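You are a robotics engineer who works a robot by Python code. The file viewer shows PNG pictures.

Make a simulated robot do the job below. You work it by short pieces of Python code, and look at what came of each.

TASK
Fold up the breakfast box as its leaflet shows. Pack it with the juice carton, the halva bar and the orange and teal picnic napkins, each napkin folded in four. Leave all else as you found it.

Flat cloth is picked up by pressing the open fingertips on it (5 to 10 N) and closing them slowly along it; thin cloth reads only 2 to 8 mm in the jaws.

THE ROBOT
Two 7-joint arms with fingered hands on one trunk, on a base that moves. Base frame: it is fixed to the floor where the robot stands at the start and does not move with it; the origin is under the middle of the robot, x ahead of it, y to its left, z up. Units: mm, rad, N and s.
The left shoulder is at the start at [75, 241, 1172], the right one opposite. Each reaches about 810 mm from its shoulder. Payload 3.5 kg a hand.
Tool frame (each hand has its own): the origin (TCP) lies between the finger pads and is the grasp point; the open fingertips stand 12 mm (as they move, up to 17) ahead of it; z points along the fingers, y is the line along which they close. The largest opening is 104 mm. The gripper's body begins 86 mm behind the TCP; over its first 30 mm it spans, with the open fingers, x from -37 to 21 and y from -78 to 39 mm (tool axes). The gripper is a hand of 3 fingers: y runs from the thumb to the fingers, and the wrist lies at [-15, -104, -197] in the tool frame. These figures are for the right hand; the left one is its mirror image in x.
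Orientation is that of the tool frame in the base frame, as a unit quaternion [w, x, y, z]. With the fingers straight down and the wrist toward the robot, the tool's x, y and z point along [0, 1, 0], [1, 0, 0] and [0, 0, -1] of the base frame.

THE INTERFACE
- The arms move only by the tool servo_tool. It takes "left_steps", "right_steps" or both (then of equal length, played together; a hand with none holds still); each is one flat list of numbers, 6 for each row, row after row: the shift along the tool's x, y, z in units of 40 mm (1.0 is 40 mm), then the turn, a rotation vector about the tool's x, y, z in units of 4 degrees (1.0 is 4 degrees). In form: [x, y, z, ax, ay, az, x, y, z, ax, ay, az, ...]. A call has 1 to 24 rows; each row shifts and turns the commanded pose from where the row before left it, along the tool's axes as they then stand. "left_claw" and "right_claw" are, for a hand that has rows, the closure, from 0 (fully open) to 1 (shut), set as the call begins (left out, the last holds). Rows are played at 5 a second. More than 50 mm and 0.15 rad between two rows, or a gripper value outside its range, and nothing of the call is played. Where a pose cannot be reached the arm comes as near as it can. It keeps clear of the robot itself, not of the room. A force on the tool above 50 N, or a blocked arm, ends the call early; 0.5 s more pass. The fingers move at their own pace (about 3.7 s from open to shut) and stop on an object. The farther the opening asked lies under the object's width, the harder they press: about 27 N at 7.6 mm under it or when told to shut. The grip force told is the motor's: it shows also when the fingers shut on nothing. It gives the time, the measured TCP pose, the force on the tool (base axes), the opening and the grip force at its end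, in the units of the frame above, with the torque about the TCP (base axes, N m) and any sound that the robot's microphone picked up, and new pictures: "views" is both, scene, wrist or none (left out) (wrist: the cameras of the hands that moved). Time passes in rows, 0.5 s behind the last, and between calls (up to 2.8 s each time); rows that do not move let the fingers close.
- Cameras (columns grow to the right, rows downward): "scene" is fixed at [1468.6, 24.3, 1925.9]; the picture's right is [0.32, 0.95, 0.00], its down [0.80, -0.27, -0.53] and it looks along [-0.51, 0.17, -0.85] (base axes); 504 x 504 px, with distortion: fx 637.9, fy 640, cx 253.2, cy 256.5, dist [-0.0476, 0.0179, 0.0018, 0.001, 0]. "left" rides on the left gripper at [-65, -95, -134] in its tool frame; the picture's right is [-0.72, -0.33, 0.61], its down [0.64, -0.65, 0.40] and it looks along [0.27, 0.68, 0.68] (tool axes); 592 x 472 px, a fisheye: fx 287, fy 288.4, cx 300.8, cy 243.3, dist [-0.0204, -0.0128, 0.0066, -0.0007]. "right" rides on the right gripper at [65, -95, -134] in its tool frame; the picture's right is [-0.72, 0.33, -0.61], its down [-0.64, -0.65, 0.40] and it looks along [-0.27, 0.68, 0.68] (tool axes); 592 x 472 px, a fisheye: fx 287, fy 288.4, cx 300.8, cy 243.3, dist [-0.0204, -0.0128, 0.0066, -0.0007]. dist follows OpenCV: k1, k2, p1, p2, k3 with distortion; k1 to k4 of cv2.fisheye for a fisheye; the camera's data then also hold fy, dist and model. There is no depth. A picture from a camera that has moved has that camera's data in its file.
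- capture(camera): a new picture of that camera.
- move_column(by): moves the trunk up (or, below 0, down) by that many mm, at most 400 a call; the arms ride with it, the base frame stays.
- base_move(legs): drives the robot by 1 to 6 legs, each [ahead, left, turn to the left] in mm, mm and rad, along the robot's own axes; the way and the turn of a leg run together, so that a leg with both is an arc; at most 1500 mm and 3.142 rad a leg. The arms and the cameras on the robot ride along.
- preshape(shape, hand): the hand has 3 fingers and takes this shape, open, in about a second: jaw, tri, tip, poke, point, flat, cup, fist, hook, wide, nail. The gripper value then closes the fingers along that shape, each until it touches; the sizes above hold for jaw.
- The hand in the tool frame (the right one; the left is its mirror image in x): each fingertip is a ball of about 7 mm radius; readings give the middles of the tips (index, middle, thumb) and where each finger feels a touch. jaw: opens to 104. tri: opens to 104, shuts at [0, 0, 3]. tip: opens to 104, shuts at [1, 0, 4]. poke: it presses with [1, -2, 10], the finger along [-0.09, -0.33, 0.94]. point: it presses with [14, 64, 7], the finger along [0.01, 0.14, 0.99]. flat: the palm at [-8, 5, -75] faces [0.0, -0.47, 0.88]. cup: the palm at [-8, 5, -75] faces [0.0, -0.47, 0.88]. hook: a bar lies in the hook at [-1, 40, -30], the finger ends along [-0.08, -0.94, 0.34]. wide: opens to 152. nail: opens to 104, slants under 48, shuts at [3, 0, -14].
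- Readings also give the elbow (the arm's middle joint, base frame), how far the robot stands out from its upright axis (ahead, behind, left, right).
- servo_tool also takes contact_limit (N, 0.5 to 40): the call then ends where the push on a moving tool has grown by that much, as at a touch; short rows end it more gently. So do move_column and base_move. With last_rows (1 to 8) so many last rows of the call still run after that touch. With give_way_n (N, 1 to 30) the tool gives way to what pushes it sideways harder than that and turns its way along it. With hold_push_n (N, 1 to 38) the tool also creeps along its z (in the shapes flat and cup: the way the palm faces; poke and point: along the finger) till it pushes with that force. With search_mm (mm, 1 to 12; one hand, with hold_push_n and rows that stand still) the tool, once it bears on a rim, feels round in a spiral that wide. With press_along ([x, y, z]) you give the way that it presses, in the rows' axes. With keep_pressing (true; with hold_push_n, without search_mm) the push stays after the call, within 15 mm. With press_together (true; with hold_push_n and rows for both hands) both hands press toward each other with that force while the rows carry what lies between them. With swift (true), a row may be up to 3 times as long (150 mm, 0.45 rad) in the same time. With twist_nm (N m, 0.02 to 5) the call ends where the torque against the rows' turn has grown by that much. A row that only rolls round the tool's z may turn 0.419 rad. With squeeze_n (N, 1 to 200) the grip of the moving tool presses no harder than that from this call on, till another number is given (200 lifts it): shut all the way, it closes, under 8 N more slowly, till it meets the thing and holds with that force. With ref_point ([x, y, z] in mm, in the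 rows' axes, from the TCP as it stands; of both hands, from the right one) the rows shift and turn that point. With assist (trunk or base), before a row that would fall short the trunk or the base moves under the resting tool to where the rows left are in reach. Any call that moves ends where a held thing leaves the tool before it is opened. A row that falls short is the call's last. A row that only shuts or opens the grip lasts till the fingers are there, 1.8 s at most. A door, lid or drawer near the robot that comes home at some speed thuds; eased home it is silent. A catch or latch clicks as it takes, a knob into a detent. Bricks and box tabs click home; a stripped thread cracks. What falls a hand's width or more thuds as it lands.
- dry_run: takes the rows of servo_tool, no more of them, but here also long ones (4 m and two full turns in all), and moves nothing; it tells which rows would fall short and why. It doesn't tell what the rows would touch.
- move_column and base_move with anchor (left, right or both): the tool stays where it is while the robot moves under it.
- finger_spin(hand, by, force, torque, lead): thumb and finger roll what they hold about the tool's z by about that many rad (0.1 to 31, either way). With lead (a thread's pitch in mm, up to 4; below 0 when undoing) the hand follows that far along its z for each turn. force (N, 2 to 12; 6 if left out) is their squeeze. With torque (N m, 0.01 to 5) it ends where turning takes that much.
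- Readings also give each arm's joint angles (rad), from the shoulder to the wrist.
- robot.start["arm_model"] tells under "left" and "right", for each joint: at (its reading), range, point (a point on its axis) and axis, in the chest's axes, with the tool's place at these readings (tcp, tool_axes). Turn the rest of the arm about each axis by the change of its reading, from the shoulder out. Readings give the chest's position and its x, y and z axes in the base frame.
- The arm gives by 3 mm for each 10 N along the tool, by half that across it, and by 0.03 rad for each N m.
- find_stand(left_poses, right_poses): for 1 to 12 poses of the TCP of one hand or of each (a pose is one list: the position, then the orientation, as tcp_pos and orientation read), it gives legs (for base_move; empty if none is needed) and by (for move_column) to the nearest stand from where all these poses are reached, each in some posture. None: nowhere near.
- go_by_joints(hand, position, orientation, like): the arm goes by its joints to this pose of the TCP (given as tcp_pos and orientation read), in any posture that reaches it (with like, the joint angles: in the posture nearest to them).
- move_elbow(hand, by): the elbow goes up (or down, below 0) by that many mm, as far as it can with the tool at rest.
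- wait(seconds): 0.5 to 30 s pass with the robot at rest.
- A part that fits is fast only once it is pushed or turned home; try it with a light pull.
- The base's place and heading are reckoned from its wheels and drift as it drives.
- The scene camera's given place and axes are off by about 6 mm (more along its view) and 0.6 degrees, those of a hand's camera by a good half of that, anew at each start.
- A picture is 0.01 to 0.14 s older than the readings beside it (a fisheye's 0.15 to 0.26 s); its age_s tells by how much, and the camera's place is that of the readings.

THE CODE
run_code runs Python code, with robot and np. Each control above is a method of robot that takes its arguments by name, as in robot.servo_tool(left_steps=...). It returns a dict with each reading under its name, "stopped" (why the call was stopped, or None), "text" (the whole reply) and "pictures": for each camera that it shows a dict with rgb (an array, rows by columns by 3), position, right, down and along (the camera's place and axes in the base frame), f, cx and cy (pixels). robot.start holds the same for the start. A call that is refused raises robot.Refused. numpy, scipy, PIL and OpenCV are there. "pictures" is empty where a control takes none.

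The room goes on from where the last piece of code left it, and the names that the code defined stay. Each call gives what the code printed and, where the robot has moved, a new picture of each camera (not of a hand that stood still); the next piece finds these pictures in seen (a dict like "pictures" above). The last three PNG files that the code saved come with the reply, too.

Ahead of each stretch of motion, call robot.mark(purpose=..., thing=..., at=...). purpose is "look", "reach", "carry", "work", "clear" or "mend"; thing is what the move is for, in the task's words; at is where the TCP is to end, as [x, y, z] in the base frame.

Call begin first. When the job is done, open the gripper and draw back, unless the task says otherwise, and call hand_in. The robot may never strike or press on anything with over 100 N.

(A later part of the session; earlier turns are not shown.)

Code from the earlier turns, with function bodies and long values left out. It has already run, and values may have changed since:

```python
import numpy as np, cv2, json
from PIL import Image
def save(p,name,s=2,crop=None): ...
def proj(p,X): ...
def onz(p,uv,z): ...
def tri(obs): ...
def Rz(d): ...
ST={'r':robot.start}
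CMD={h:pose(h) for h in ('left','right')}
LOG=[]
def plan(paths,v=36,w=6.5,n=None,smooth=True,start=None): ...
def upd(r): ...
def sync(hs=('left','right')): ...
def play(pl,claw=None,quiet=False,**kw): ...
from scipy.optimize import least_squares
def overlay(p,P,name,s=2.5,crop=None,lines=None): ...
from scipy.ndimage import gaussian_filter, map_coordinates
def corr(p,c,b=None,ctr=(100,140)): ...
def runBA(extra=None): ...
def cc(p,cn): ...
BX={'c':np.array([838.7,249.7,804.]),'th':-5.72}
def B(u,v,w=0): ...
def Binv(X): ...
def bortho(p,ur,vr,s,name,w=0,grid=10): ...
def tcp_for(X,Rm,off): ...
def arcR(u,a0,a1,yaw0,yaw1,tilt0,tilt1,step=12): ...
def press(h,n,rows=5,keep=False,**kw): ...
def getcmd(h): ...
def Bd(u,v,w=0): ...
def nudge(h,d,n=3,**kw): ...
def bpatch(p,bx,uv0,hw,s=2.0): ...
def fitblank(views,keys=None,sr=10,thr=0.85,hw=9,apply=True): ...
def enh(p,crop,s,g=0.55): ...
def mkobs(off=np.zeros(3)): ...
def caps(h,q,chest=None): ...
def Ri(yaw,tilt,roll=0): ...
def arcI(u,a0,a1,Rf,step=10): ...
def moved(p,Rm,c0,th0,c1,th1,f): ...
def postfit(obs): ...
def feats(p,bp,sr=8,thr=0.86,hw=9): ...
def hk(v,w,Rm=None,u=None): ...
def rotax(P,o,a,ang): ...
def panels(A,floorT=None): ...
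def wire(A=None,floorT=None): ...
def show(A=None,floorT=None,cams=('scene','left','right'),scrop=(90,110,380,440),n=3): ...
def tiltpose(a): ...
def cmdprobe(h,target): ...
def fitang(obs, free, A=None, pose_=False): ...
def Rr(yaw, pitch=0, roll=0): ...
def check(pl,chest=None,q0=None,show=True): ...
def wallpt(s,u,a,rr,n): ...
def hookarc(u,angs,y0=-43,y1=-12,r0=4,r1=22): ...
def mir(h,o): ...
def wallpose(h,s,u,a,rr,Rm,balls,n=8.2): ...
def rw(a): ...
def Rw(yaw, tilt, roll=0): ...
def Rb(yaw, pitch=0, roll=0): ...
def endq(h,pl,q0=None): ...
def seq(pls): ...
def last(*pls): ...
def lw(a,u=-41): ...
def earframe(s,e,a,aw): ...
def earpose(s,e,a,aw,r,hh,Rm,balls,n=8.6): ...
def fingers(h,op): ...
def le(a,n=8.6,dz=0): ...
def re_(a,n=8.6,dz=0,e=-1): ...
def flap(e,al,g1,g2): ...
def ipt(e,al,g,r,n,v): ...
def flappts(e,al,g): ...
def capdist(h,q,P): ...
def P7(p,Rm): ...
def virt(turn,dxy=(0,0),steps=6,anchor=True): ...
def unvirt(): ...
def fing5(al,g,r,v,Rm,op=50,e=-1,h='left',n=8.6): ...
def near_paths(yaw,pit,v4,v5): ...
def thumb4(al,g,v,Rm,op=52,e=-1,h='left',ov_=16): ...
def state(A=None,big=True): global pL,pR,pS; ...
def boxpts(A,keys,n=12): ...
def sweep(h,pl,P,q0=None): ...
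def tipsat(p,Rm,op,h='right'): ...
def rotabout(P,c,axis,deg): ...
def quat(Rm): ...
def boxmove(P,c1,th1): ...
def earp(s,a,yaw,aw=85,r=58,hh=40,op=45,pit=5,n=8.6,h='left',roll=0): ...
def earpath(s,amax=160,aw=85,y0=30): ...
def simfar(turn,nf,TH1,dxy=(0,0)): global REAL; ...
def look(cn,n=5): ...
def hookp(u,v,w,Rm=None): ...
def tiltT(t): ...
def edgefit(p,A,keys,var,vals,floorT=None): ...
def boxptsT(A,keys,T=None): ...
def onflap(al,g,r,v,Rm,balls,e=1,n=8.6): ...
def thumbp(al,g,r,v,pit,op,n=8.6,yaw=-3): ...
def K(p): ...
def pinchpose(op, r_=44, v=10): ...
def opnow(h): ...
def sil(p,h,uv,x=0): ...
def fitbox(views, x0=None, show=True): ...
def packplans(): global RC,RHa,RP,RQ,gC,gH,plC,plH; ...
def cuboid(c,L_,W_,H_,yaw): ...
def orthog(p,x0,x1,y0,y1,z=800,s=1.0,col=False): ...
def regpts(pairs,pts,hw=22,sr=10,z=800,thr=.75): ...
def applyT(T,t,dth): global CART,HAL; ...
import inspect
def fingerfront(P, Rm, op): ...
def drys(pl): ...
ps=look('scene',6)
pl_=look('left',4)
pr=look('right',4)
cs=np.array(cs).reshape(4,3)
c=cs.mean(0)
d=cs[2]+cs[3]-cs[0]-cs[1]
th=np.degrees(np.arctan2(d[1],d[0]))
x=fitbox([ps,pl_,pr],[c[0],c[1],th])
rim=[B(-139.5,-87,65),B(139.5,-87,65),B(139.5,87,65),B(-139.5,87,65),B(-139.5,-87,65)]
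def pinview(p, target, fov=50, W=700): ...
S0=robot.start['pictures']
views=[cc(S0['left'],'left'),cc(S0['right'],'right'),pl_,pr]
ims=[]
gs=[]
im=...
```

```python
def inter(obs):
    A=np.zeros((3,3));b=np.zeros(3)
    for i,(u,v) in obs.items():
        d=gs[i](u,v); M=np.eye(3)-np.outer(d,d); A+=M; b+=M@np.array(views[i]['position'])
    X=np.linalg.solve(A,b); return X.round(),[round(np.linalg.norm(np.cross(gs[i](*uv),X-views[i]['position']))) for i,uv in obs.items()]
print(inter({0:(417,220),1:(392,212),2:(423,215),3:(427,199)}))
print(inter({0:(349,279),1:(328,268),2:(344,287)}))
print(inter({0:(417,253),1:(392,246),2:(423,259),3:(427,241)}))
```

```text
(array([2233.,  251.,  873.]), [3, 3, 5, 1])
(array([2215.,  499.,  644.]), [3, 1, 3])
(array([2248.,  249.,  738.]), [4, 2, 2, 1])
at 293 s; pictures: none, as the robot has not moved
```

```python
def basepose():
    x,y,h=ST['r']['robot x, y, heading']; ax=np.array(ST['r']['chest axes'])
    return np.array([x,y,0.]),np.degrees(np.arctan2(ax[1][1],ax[1][0]))-90
print(basepose(), ST['r']['chest axes'])
def RP(A,L,z):
    b,hd=basepose(); return b+Rz(hd)@np.array([A,L,z],float)
def RR(yaw,pitch=0,roll=0): return Rz(basepose()[1])@Rr(yaw,pitch,roll)
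tR=RP(440,-120,930)
p1=plan({'right':[(CMD['right'][0]+[-45,-8,25],Rr(3,18)),(tR,RR(20))]},v=34)
seq([p1]); t=drys(p1); print(t['text'])
PRE=dict(scene=ps,left=pl_,right=pr)
if seq.good and 'every row' in t['text']:
    robot.mark(purpose='clear',thing='breakfast box',at=tR.tolist())
    r=play(p1)
    if not r['stopped']:
        PRE['right2']=look('right',4); PRE['scene2']=look('scene',6); PRE['left2']=look('left',4)
        robot.mark(purpose='reach',thing='orange napkin',at=(tR+[-250,0,0]).tolist())
        r=upd(robot.base_move(legs=[[-250,0,0]])); print(r['text'][:600]); sync()
```

```text
(array([101. , 141.7,   0. ]), np.float64(-0.37241732201684385)) [[0.9882, -0.0064, -0.1529], [0.0065, 1.0, 0.0], [0.1529, -0.001, 0.9882]]
right n 12 err 0.0 {'stand': (173, 'cam', 0), 'shelf': (115, 'hand', 11), 'table': (109, 'cam', 0)} el [ 386.41 -301.9  1095.83] q [1.35, 0.82, -1.34, 2.33, 0.77, -1.41, 1.12] margin 0.19
 arms apart (62, 'cam', 'wr', 2)
every row is in reach
right fingertips at the last pose, as now bent (base frame): [[565.0, 34.0, 927.0], [570.0, 18.0, 927.0], [511.0, 9.0, 928.0]]
t=295.7 stopped=None
 left p=[789.6 336.5 962.7] err=[-0.23  0.05  0.37]/0.4deg F=[0.5, 0.2, -0.4] w=40.0 g=0.1 el=[428.0, 449.0, 1014.0]
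 right p=[538.6  18.4 931.5] err=[-1.61 -0.44  1.5 ]/0.4deg F=[0.0, -0.4, -0.1] w=44.6 g=0.0 el=[387.0, -303.0, 1101.0]
  * right joints allow a turn about the tool's z of: [1.745, -4.014]
time_s: 297.8
left_tcp_pos: [545.2, 339.9, 963.0]
left_orientation: [0.071, 0.598, 0.792, 0.1]
left_wrist_force: [1.0, 0.0, 0.1]
left_wrist_torque: [-0.01, 0.15, 0.03]
left_width: 40.0
left_grasp_force: 0.1
left_shape: jaw
left_fingertips: [[-5.9, 26.7, 4.2], [10.9, 27.0, 3.9], [-0.2, -27.5, 2.2]]
left_joint angles: [1.079, 0.283, -0.63, 1.457, 0.08, -1.466, 0.784]
left_elbow: [184.1, 451.0, 1014.0]
right_tcp_pos: [295.5, 21.3, 931.2]
right_orientation: [0.002, 0.577, 0.817, 0.0]
right_wrist_force: [0.1, -0.4, 0.1]
right_wrist_torque: [0.06, 0.03, 0.03]
right_width: 44.6
right_grasp_force: 0.0
at 298 s; pictures: scene, right, left
```

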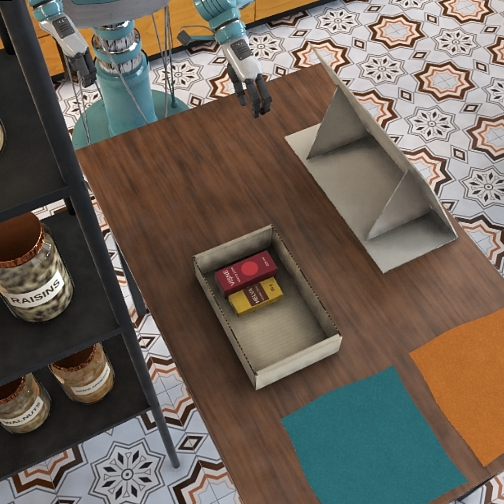

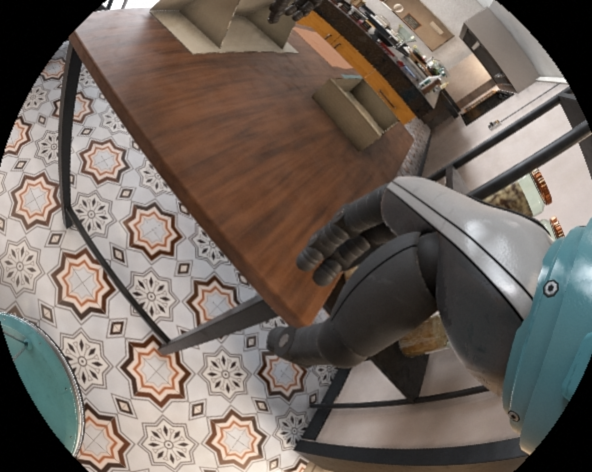

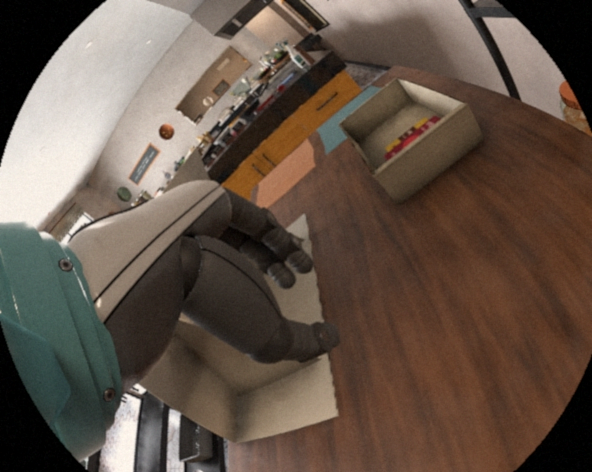

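```python
print(ST['r']['robot x, y, heading'], ST['r']['chest position'])
getcmd('left'); getcmd('right')
tL=RP(440,120,930)
p1=plan({'left':[(tL,RR(-20))]},v=36)
seq([p1]); t=drys(p1); print(t['text'])
if seq.good and 'every row' in t['text']:
    robot.mark(purpose='reach',thing='orange napkin',at=tL.tolist())
    r=play(p1)
    print(r['stands out'])
def twist(x,y,h,leg):
    a,l,w=leg
    if abs(w)<1e-6: d=np.array([a,l])
    else: d=np.array([[np.sin(w),-(1-np.cos(w))],[1-np.cos(w),np.sin(w)]])@np.array([a,l])/w
    c,s=np.cos(h),np.sin(h); return x+c*d[0]-s*d[1],y+s*d[0]+c*d[1],h+w
def legto(x,y,h,X,Y,H):
    w=(H-h+np.pi)%(2*np.pi)-np.pi; c,s=np.cos(h),np.sin(h); d=np.array([c*(X-x)+s*(Y-y),-s*(X-x)+c*(Y-y)])
    if abs(w)>1e-6: d=np.linalg.solve(np.array([[np.sin(w),-(1-np.cos(w))],[1-np.cos(w),np.sin(w)]])/w,d)
    return [float(d[0]),float(d[1]),float(w)]
print([ (l.get('time_s'),l.get('robot x, y, heading')) for i,l in enumerate(LOG) if i==0 or l.get('robot x, y, heading')!=LOG[i-1].get('robot x, y, heading')][:40])
```

```text
[-139.2, 142.5, -0.003] [-86.4, 144.0, 1175.6]
left n 9 err 0.0 {'stand': (121, 'hand', 0), 'shelf': (368, 'cam', 0), 'table': (97, 'up', 8)} el [105.37 504.72 953.39] q [0.73, 0.47, -0.63, 2.31, 0.52, -1.81, 0.61] margin 0.20
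 arms apart (141, 'cam', 'cam', 8)
every row is in reach
left fingertips at the last pose, as now bent (base frame): [[325.0, 246.0, 926.0], [330.0, 262.0, 926.0], [275.0, 270.0, 927.0]]
t=300.6 stopped=None
 left p=[301.3 260.2 930.6] err=[ 0.07 -0.72  0.6 ]/0.2deg F=[0.5, 0.4, 0.0] w=40.0 g=0.1 el=[106.0, 504.0, 953.0]
 right p=[295.2  21.4 930.9] err=[-0.42  0.2  -0.11]/0.0deg F=[0.2, -0.3, -0.3] w=44.6 g=0.1 el=[145.0, -300.0, 1100.0]
  * left joints allow a turn about the tool's z of: [4.014, -0.349]
[510.0, 240.0, 430.0, 510.0]
[(2.8, [-4.6, -2.7, 0.002]), (5.0, [76.8, 261.0, -0.002]), (6.5, [103.3, 143.3, 0.003]), (7.4, [103.4, 142.8, 0.003]), (20.7, [100.6, 140.1, 0.001]), (21.8, [100.6, 140.2, 0.001]), (36.0, [100.6, 140.1, 0.001]), (37.9, [100.6, 140.2, 0.001]), (74.8, [100.6, 140.1, 0.001]), (76.7, [100.6, 140.2, 0.001]), (86.5, [100.6, 140.1, 0.001]), (90.0, [100.6, 140.2, 0.001]), (127.3, [100.6, 140.1, 0.001]), (131.3, [100.6, 140.2, 0.001]), (189.8, [99.1, 141.5, -0.302]), (197.5, [99.1, 141.4, -0.302]), (199.9, [99.1, 141.5, -0.302]), (214.5, [99.1, 141.4, -0.302]), (218.0, [99.1, 141.5, -0.302]), (237.9, [99.1, 141.4, -0.302]), (241.0, [99.1, 141.5, -0.302]), (260.5, [101.0, 141.8, -0.01]), (270.1, [101.0, 141.7, -0.01]), (271.0, [101.0, 141.8, -0.01]), (272.5, [101.0, 141.7, -0.01]), (274.3, [101.0, 141.8, -0.01]), (279.3, [101.0, 141.7, -0.01]), (284.2, [101.0, 141.8, -0.01]), (287.7, [101.0, 141.7, -0.01]), (289.0, [101.0, 141.8, -0.01]), (292.8, [101.0, 141.7, -0.01]), (295.7, [101.0, 141.8, -0.01]), (297.8, [-139.2, 142.5, -0.003]), (300.6, [-139.7, 142.5, -0.003])]
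at 301 s; pictures: scene, left
```

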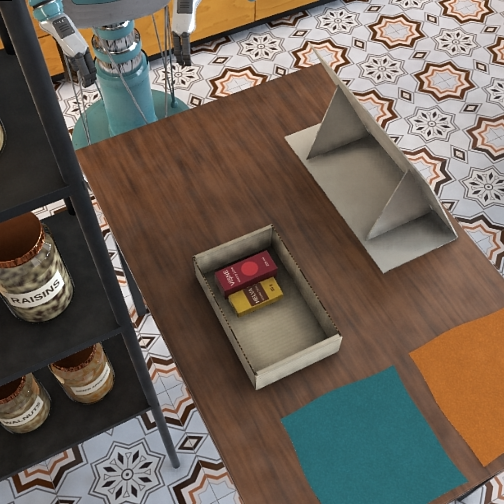

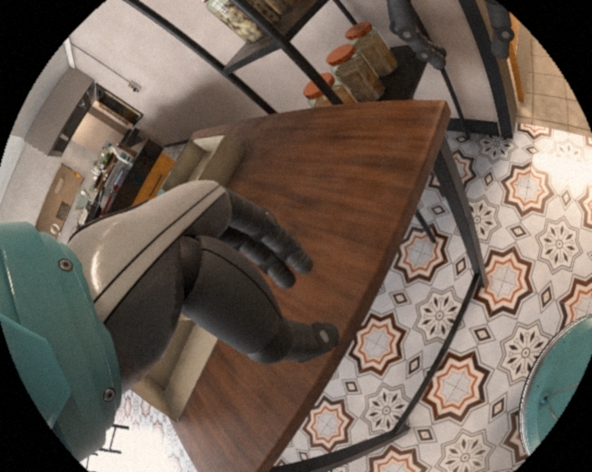

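```python
b,hd=basepose(); h0=np.radians(hd)
lB=legto(b[0],b[1],h0,-115,1040,0.151); print(lB)
lC=[1330.,0.,0.]
print(twist(*twist(b[0],b[1],h0,lB),lC))
robot.mark(purpose='reach',thing='orange napkin',at=[1650.,1190.,930.])
r=upd(robot.base_move(legs=[lB,lC])); print(r['stopped'],r['robot x, y, heading'],r['time_s'],r.get('heard')); sync()
```

```text
[90.80924989225207, 894.1350755768083, 0.15459998444812095]
(np.float64(1199.8661234391598), np.float64(1240.0676821280144), np.float64(0.151))
None [1171.0, 1234.8, 0.176] 311.6 None
at 312 s; pictures: scene, right, left
```

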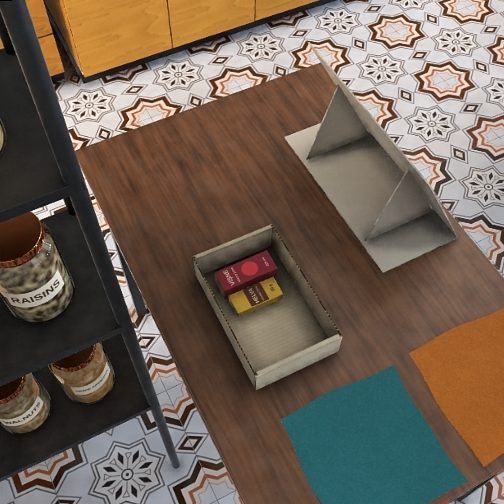

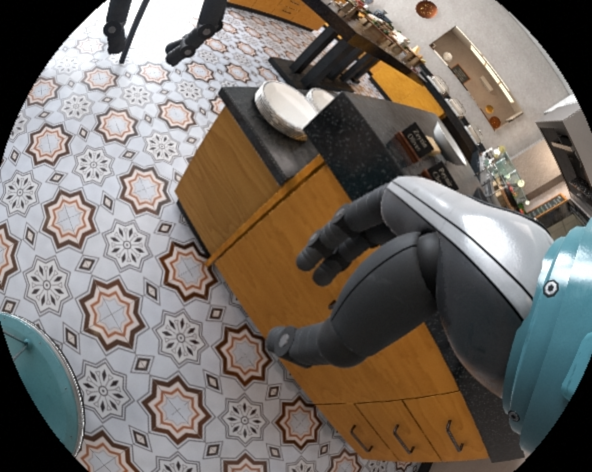

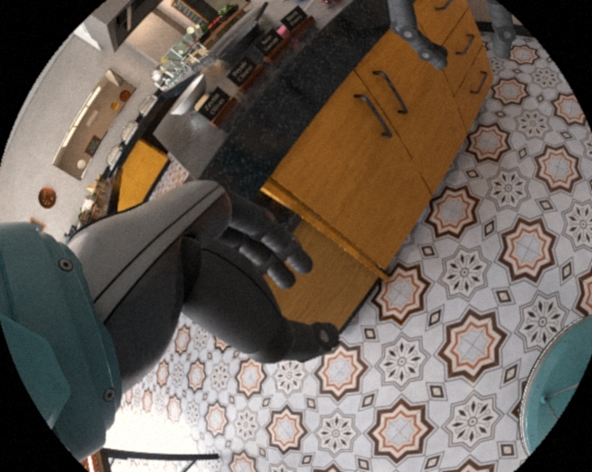

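```python
pl2=look('left',3); pr2=look('right',3)
for uv in [(215,268),(178,205),(300,385)]: print('R',onz(pr2,uv,0).round())
for uv in [(388,281),(432,203),(490,100)]: print('L',onz(pl2,uv,0).round())
a=orthog(pl2,1100,2500,200,2000,0,0.5,True); b_=orthog(pr2,1100,2500,200,2000,0,0.5,True)
Image.fromarray(np.vstack([a,b_]).clip(0,255).astype(np.uint8)).save('o.png')
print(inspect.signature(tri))
```

```text
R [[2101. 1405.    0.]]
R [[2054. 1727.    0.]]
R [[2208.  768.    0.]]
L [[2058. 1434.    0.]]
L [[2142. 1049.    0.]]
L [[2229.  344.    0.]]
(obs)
at 312 s; pictures: o.png
```

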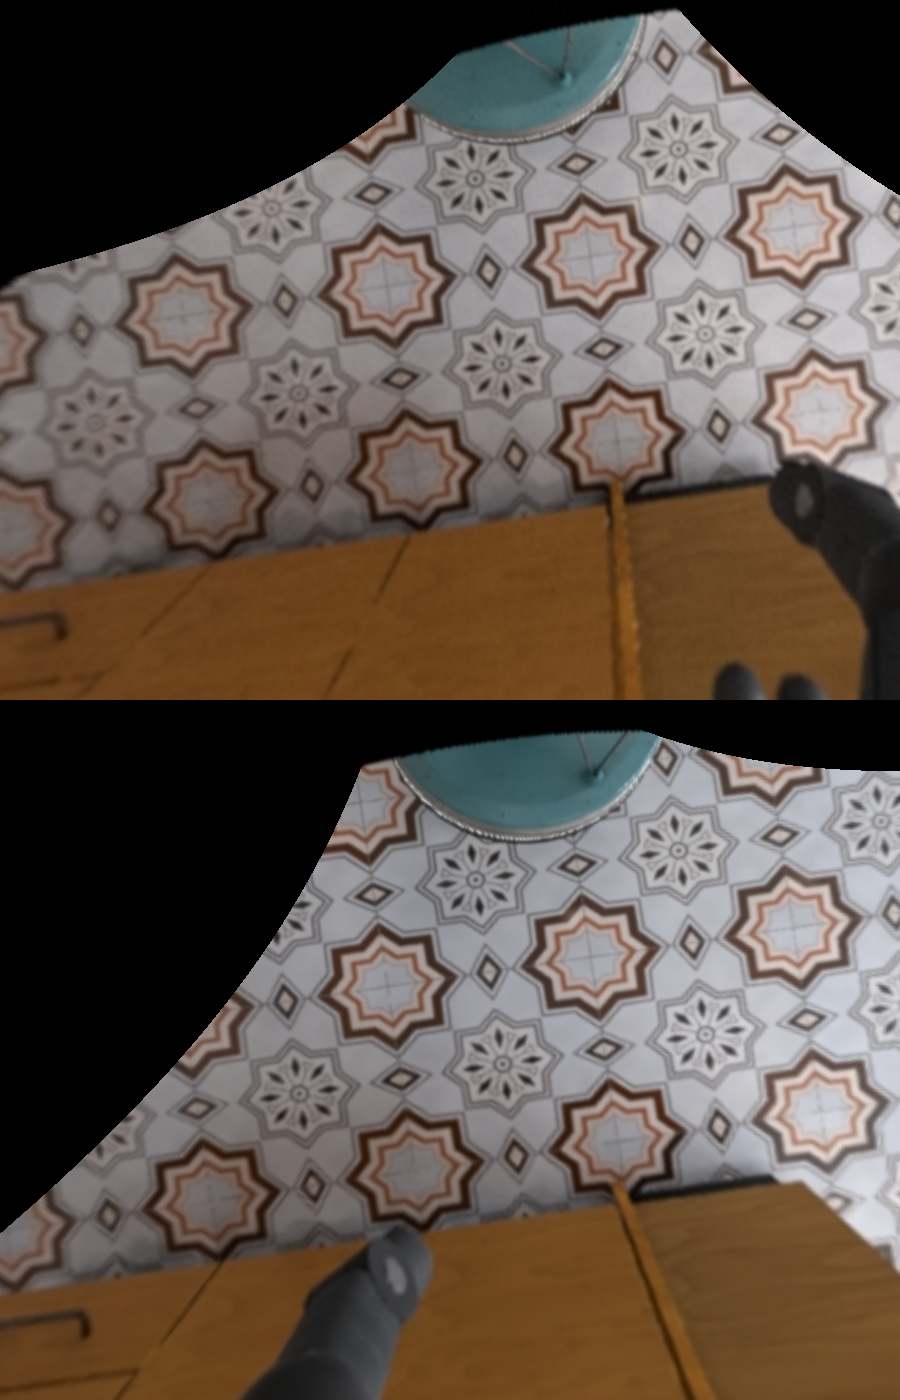

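```python
b,hd=basepose(); h0=np.radians(hd)
l1=legto(b[0],b[1],h0,1580,1070,np.radians(-85)); print(l1)
robot.mark(purpose='reach',thing='orange napkin',at=[1620.,630.,930.])
r=upd(robot.base_move(legs=[l1])); print(r['stopped'],r['robot x, y, heading'],r['time_s'],r.get('heard')); sync()
```

```text
[477.8578937731009, 132.65329836875026, -1.6594301083713374]
None [1577.6, 1078.8, -1.455] 316.0 None
at 316 s; pictures: scene, right, left
```

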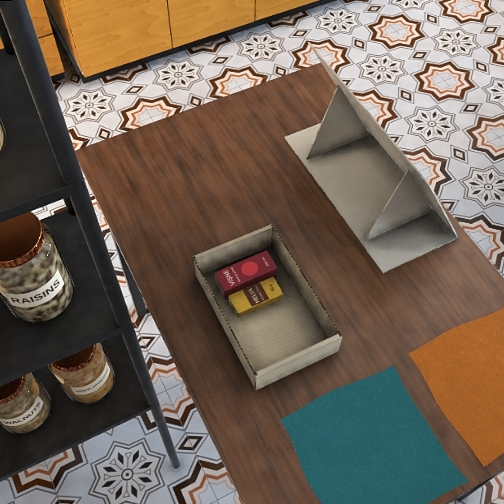

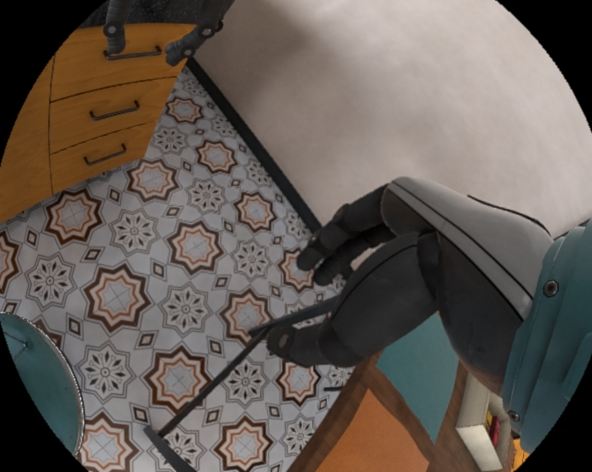

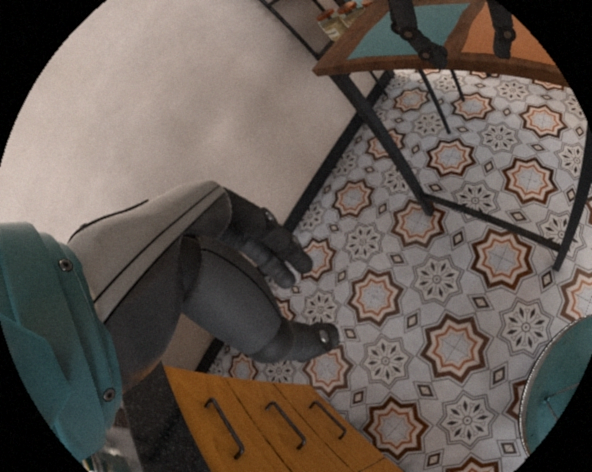

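```python
pl2=look('left',4); pr2=look('right',4); ps=look('scene',6)
ims=[orthog(p,1000,1500,50,850,801,0.9,True) for p in (ps,pr2,pl2)]
Image.fromarray(np.vstack(ims).clip(0,255).astype(np.uint8)).save('o.png')
```

```text
at 316 s; pictures: o.png
```

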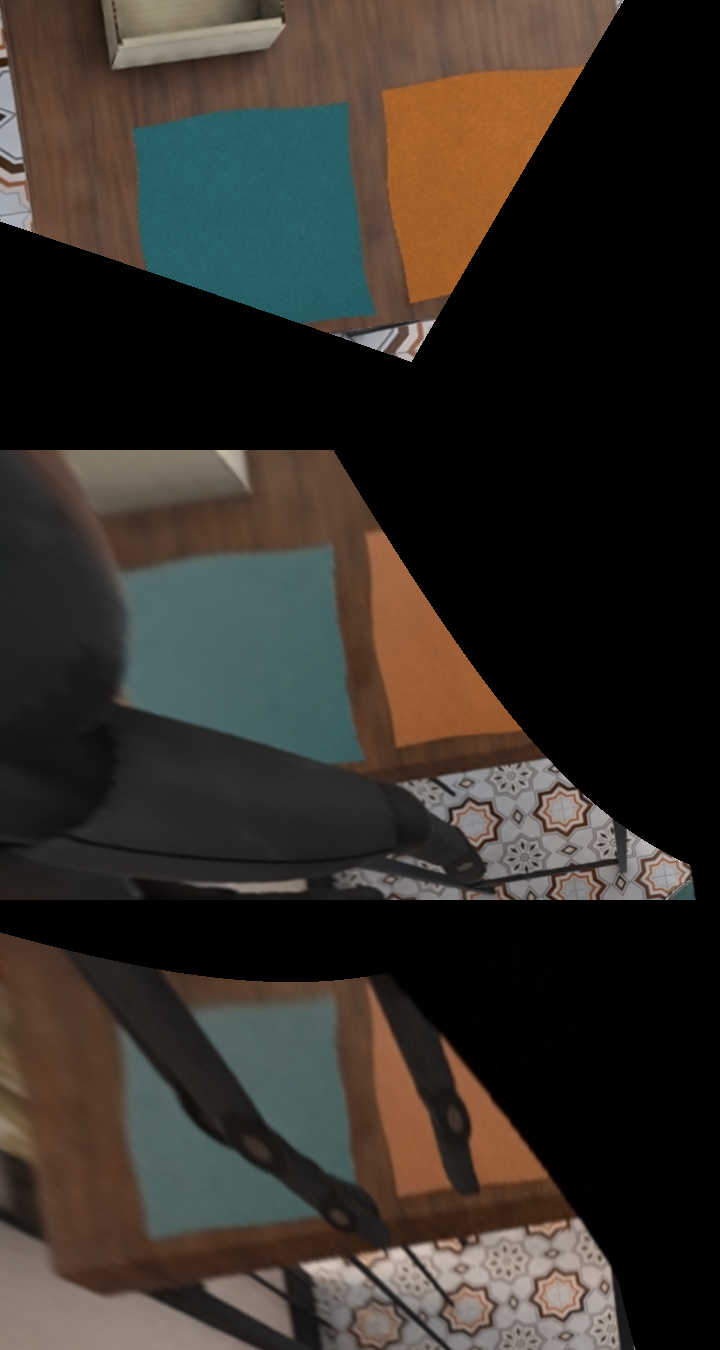

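```python
b,hd=basepose(); h0=np.radians(hd)
l2=legto(b[0],b[1],h0,1676,656,np.radians(-172.5)); print(l2)
for f in (.25,.5,.75,1): print(np.round(twist(b[0],b[1],h0,[x*f for x in l2]),2))
robot.mark(purpose='reach',thing='orange napkin',at=[1240.,600.,930.])
r=upd(robot.base_move(legs=[l2])); print(r['stopped'],r['robot x, y, heading'],r['time_s'],r.get('heard')); sync()
```

```text
[302.78813443501826, 374.03580984081754, -1.5565613796412463]
[1664.38  996.58   -1.84]
[1713.48  887.57   -2.23]
[1717.56  768.09   -2.62]
[1676.    656.     -3.01]
None [1684.2, 661.4, -2.974] 320.2 None
at 320 s; pictures: scene, right, left
```

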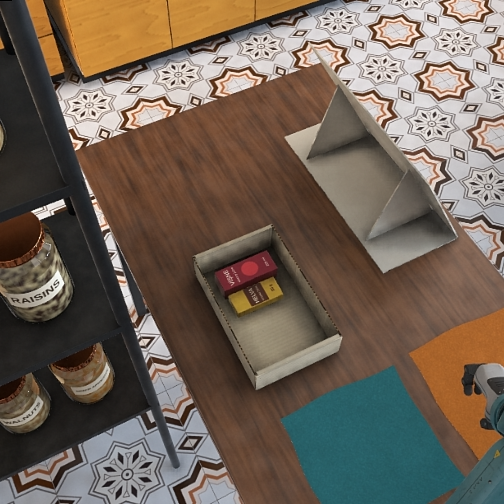

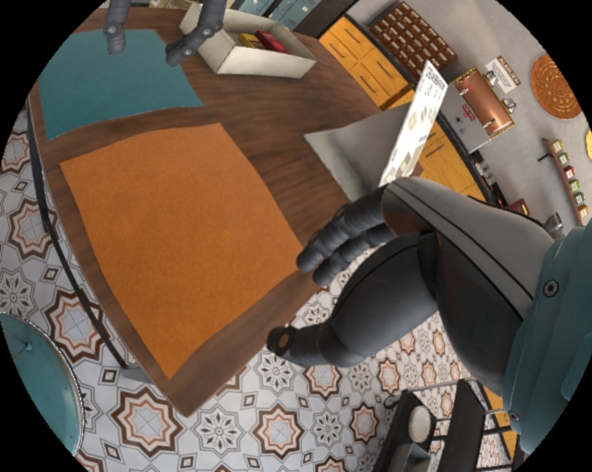

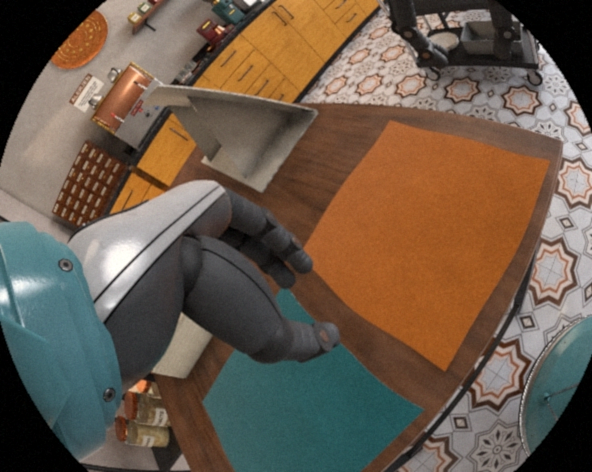

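```python
getcmd('left'); getcmd('right')
b,hd=basepose(); print(b,hd)
WF={'o':b.copy(),'th':float(hd)}
def W(A,L,z=800.): return WF['o']+Rz(WF['th'])@np.array([A,L,z],float)
def Wi(P): return (np.asarray(P,float)-WF['o'])@Rz(WF['th'])
def Rw(yaw,pitch=0,roll=0): return Rz(WF['th'])@Rr(yaw,pitch,roll)
def orthoW(p,A0,A1,L0,L1,z=801,s=2.0,grid=50,pts=None,lines=None):
    A,L=np.meshgrid(np.arange(A1,A0,-1/s),np.arange(L1,L0,-1/s),indexing='ij')
    Pw=WF['o']+np.c_[A.ravel(),L.ravel(),np.full(A.size,z)]@Rz(WF['th']).T; uv=proj(p,Pw)
    a=p['rgb'].astype(np.float32); H,W_=a.shape[:2]
    ok=((uv[:,0]>0)&(uv[:,0]<W_-1)&(uv[:,1]>0)&(uv[:,1]<H-1)&((Pw-p['position'])@np.array(p['along'])>0)).reshape(A.shape)
    im=np.stack([map_coordinates(a[...,k],[uv[:,1],uv[:,0]],order=1).reshape(A.shape) for k in range(3)],-1)*ok[...,None]
    im=np.ascontiguousarray(im.clip(0,255).astype(np.uint8)); f=lambda a_,l_:(int(round((L1-l_)*s)),int(round((A1-a_)*s)))
    if grid:
        for a_ in np.arange(np.ceil(A0/grid)*grid,A1,grid):
            cv2.putText(im,'%d'%a_,(2,f(a_,0)[1]+4),0,0.4,(255,255,255),1)
            for l_ in np.arange(np.ceil(L0/grid)*grid,L1,grid): cv2.drawMarker(im,f(a_,l_),(255,255,255),0,5,1)
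        for l_ in np.arange(np.ceil(L0/grid)*grid,L1,grid): cv2.putText(im,'%d'%l_,(f(0,l_)[0]-12,12),0,0.4,(255,255,255),1)
    for q in (pts if pts is not None else []): cv2.circle(im,f(q[0],q[1]),4,(0,255,0),1)
    for ln in (lines or []): cv2.polylines(im,[np.array([f(q[0],q[1]) for q in ln],np.int32)],False,(255,0,255),1,cv2.LINE_AA)
    return im
pl2=look('left',6); pr2=look('right',6); ps=look('scene',6)
Image.fromarray(np.vstack([orthoW(p,330,680,-200,450,s=1.7) for p in (pr2,pl2)])).save('o.png')
Image.fromarray(orthoW(ps,330,950,-200,500,s=1.4)).save('s.png')
```

```text
[1684.2  661.4    0. ] -170.33421820404007
at 320 s; pictures: scene, o.png, s.png
```

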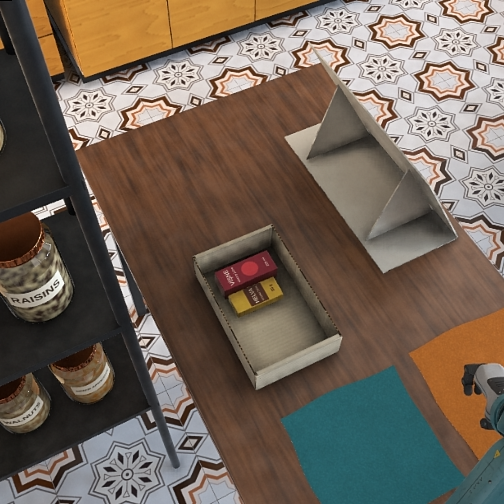

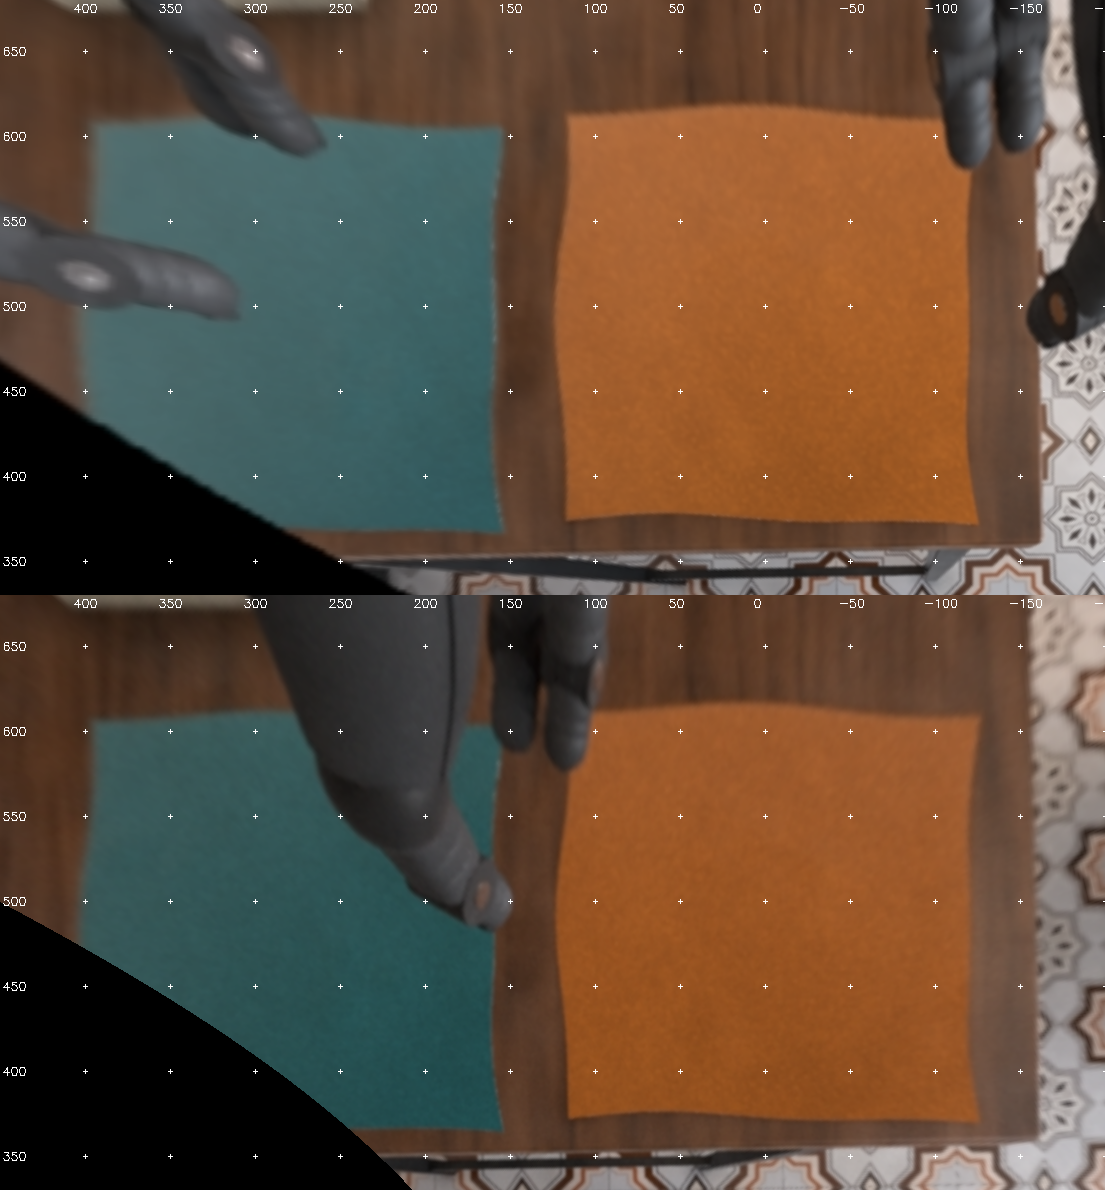

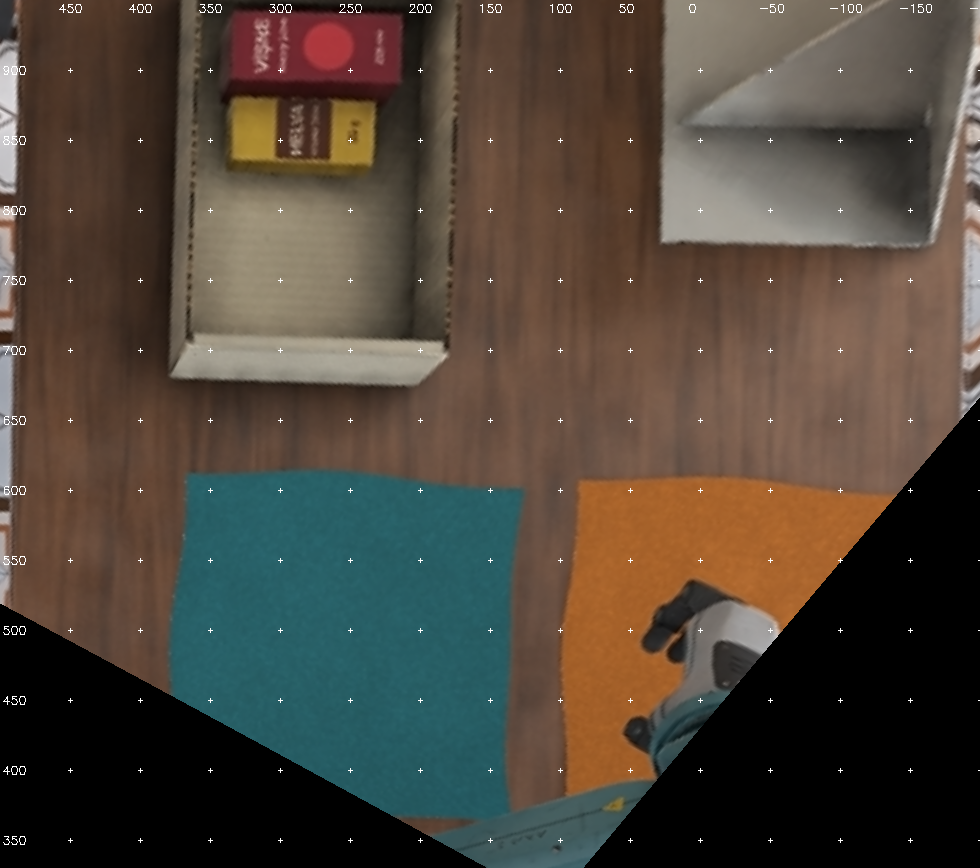

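```python
def regW(src,dst):
    A_=np.array([W(*q)[:2] for q in src]); B_=np.array([W(*q)[:2] for q in dst]); c=A_.mean(0)
    s=least_squares(lambda x:((A_-c)@Rz(x[2])[:2,:2].T+c+x[:2]-B_).ravel(),[0,0,0.]); print(s.x.round(2),s.fun.round(1))
    T=Rz(s.x[2]); return T,np.r_[c+s.x[:2],0]-T@np.r_[c,0],s.x[2]
T,t,dth=regW([(611.5,366),(601,126),(367,137),(607,86)],[(607,395),(605,155),(366.5,155),(612,116)])
applyT(T,t,dth); ps=look('scene',6)
print(Wi(BX['c']),BX['th']-WF['th'])
rimf=lambda:[B(-139.5,-87,65),B(139.5,-87,65),B(139.5,87,65),B(-139.5,87,65),B(-139.5,-87,65)]
fitbox([pr2]); 
overlay(pr2,None,'r.png',4,crop=(20,0,340,240),lines=[rimf()])
save(pr2,'l.png',5,crop=(40,200,260,410))
Image.fromarray(orthoW(ps,330,950,-200,500,s=1.4)).save('s.png')
```

```text
[  3.46 -26.29   2.2 ] [ 1.7  0.4  0.9  0.5 -2.9 -2.2  0.3  1.2]
[814.03 323.62 802.8 ] 180.24765428032637
box [933.  207.3   9.7] 40.5
at 320 s; pictures: r.png, l.png, s.png
```

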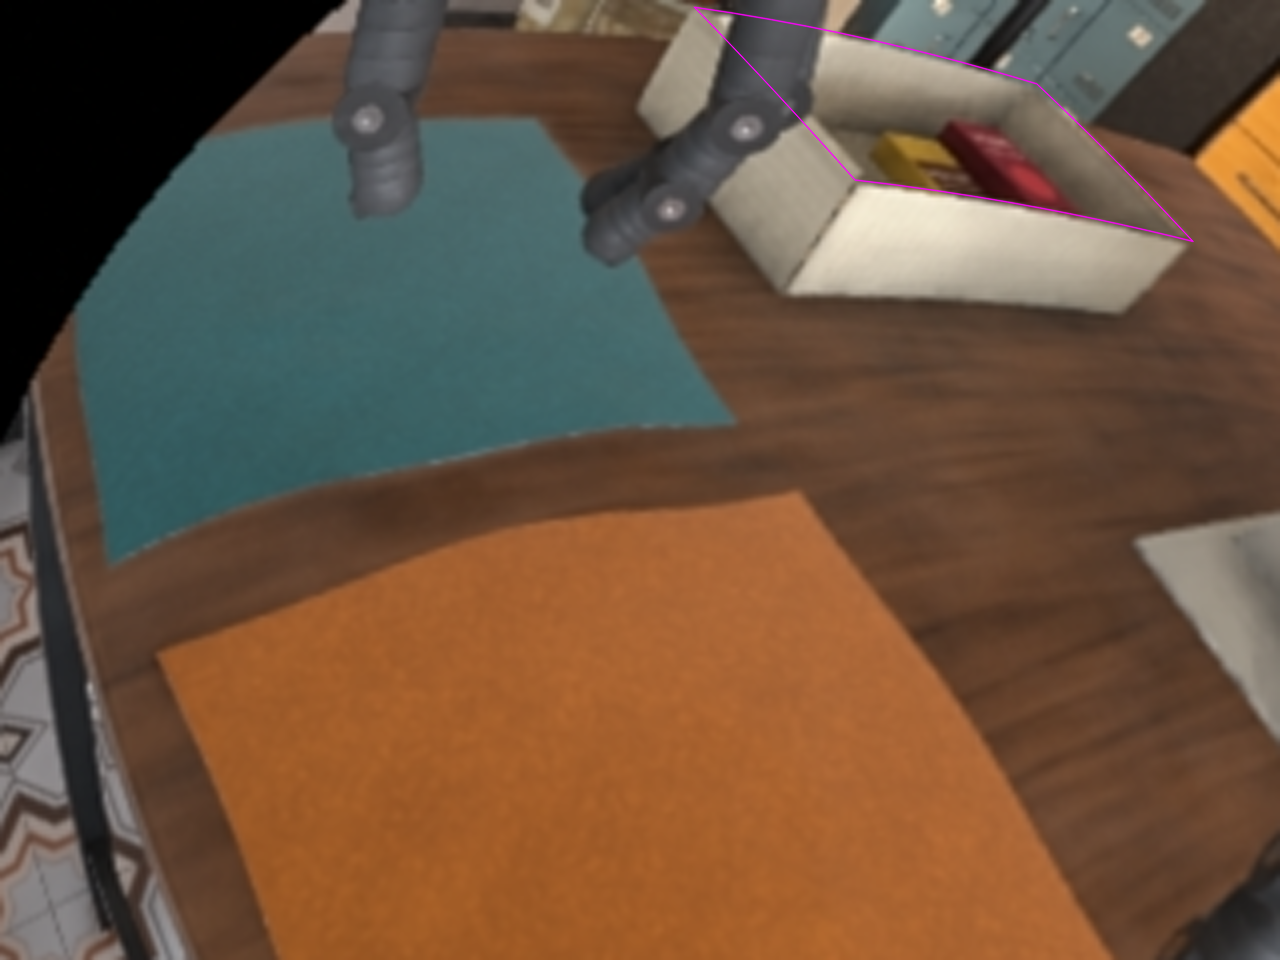

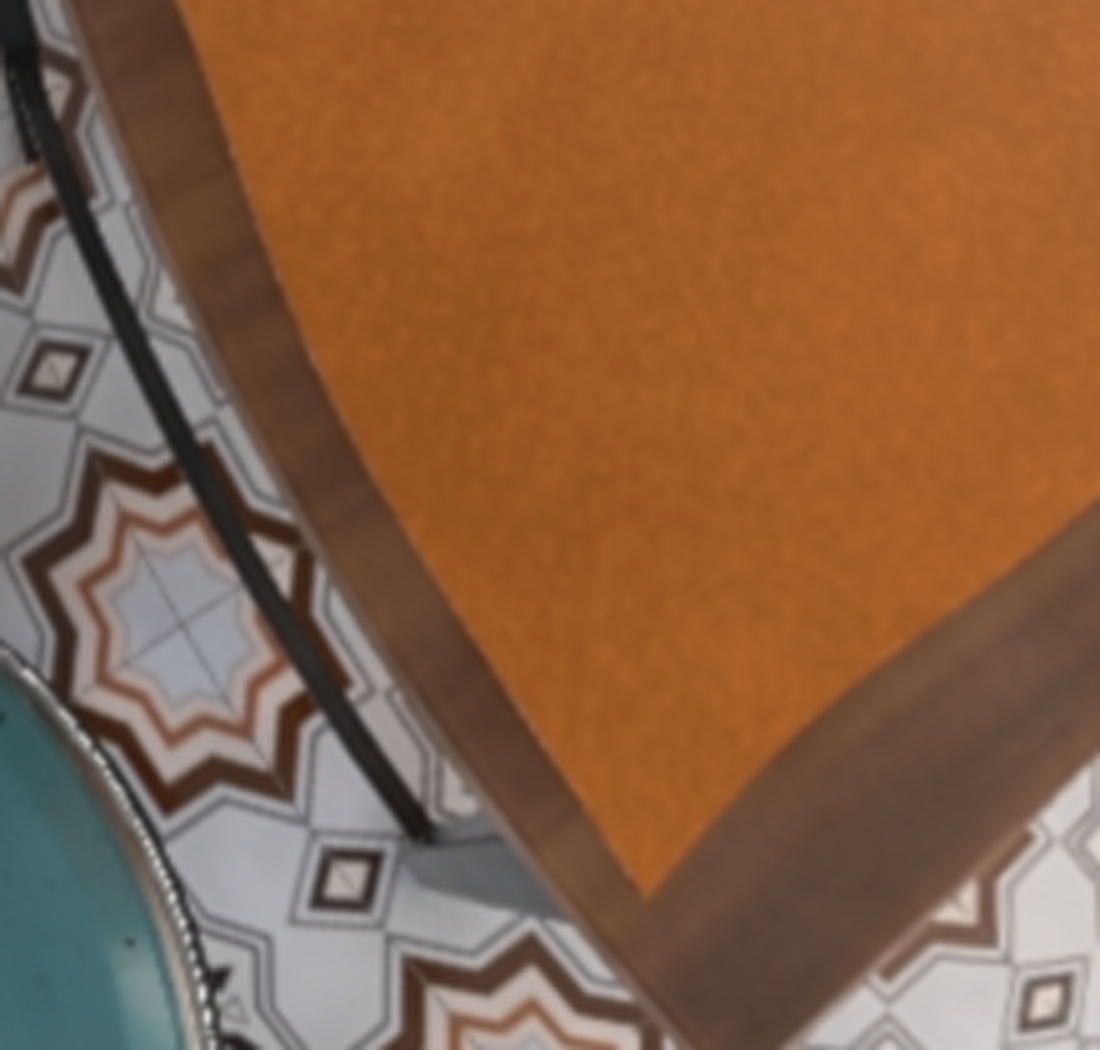

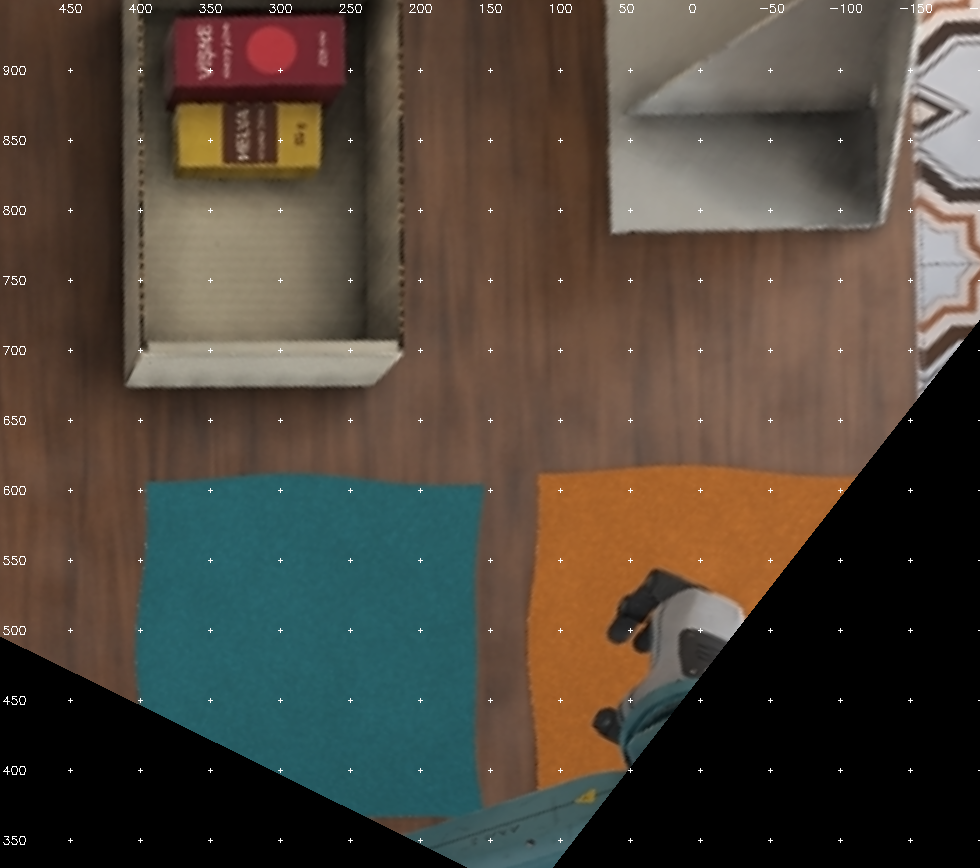

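```python
def edgeprof(p,fixed,lo,hi,c0,hw=14):
    ts=np.arange(lo,hi,1.0); d=np.arange(-hw,hw,0.1); out=[]
    a=p['rgb'].astype(np.float32); ch=a[...,0]-a[...,2]
    for t_ in ts:
        P=np.c_[c0+d,np.full(d.size,t_)] if fixed=='A' else np.c_[np.full(d.size,t_),c0+d]
        uv=proj(p,WF['o']+np.c_[P,np.full(d.size,801.)]@Rz(WF['th']).T)
        v=map_coordinates(ch,uv[:,::-1].T,order=1); g=np.abs(np.gradient(gaussian_filter(v,6))); k=g.argmax(); w=g[max(k-20,0):k+21]**2
        out.append(c0+(d[max(k-20,0):k+21]*w).sum()/w.sum())
    return ts,np.array(out)
im=np.full((900,1100,3),255,np.uint8)
for k,(fx,lo,hi,c0) in enumerate([('A',-122,114,374),('A',-100,114,614),('L',376,608,118),('L',376,570,-120)]):
    for p,col in((pr2,(255,0,0)),(pl2,(0,0,255))):
        ts,e=edgeprof(p,fx,lo,hi,c0); e=gaussian_filter(e,1)
        x0=-125 if fx=='A' else 372
        cv2.polylines(im,[np.c_[(ts-x0)*4+40,k*220+110-(e-c0)*14].astype(np.int32)],False,col,1,cv2.LINE_AA)
for x in range(0,250,20): cv2.line(im,(40+4*x,0),(40+4*x,900),(200,200,200),1)
Image.fromarray(im).save('o.png')
```

```text
at 320 s; pictures: o.png
```

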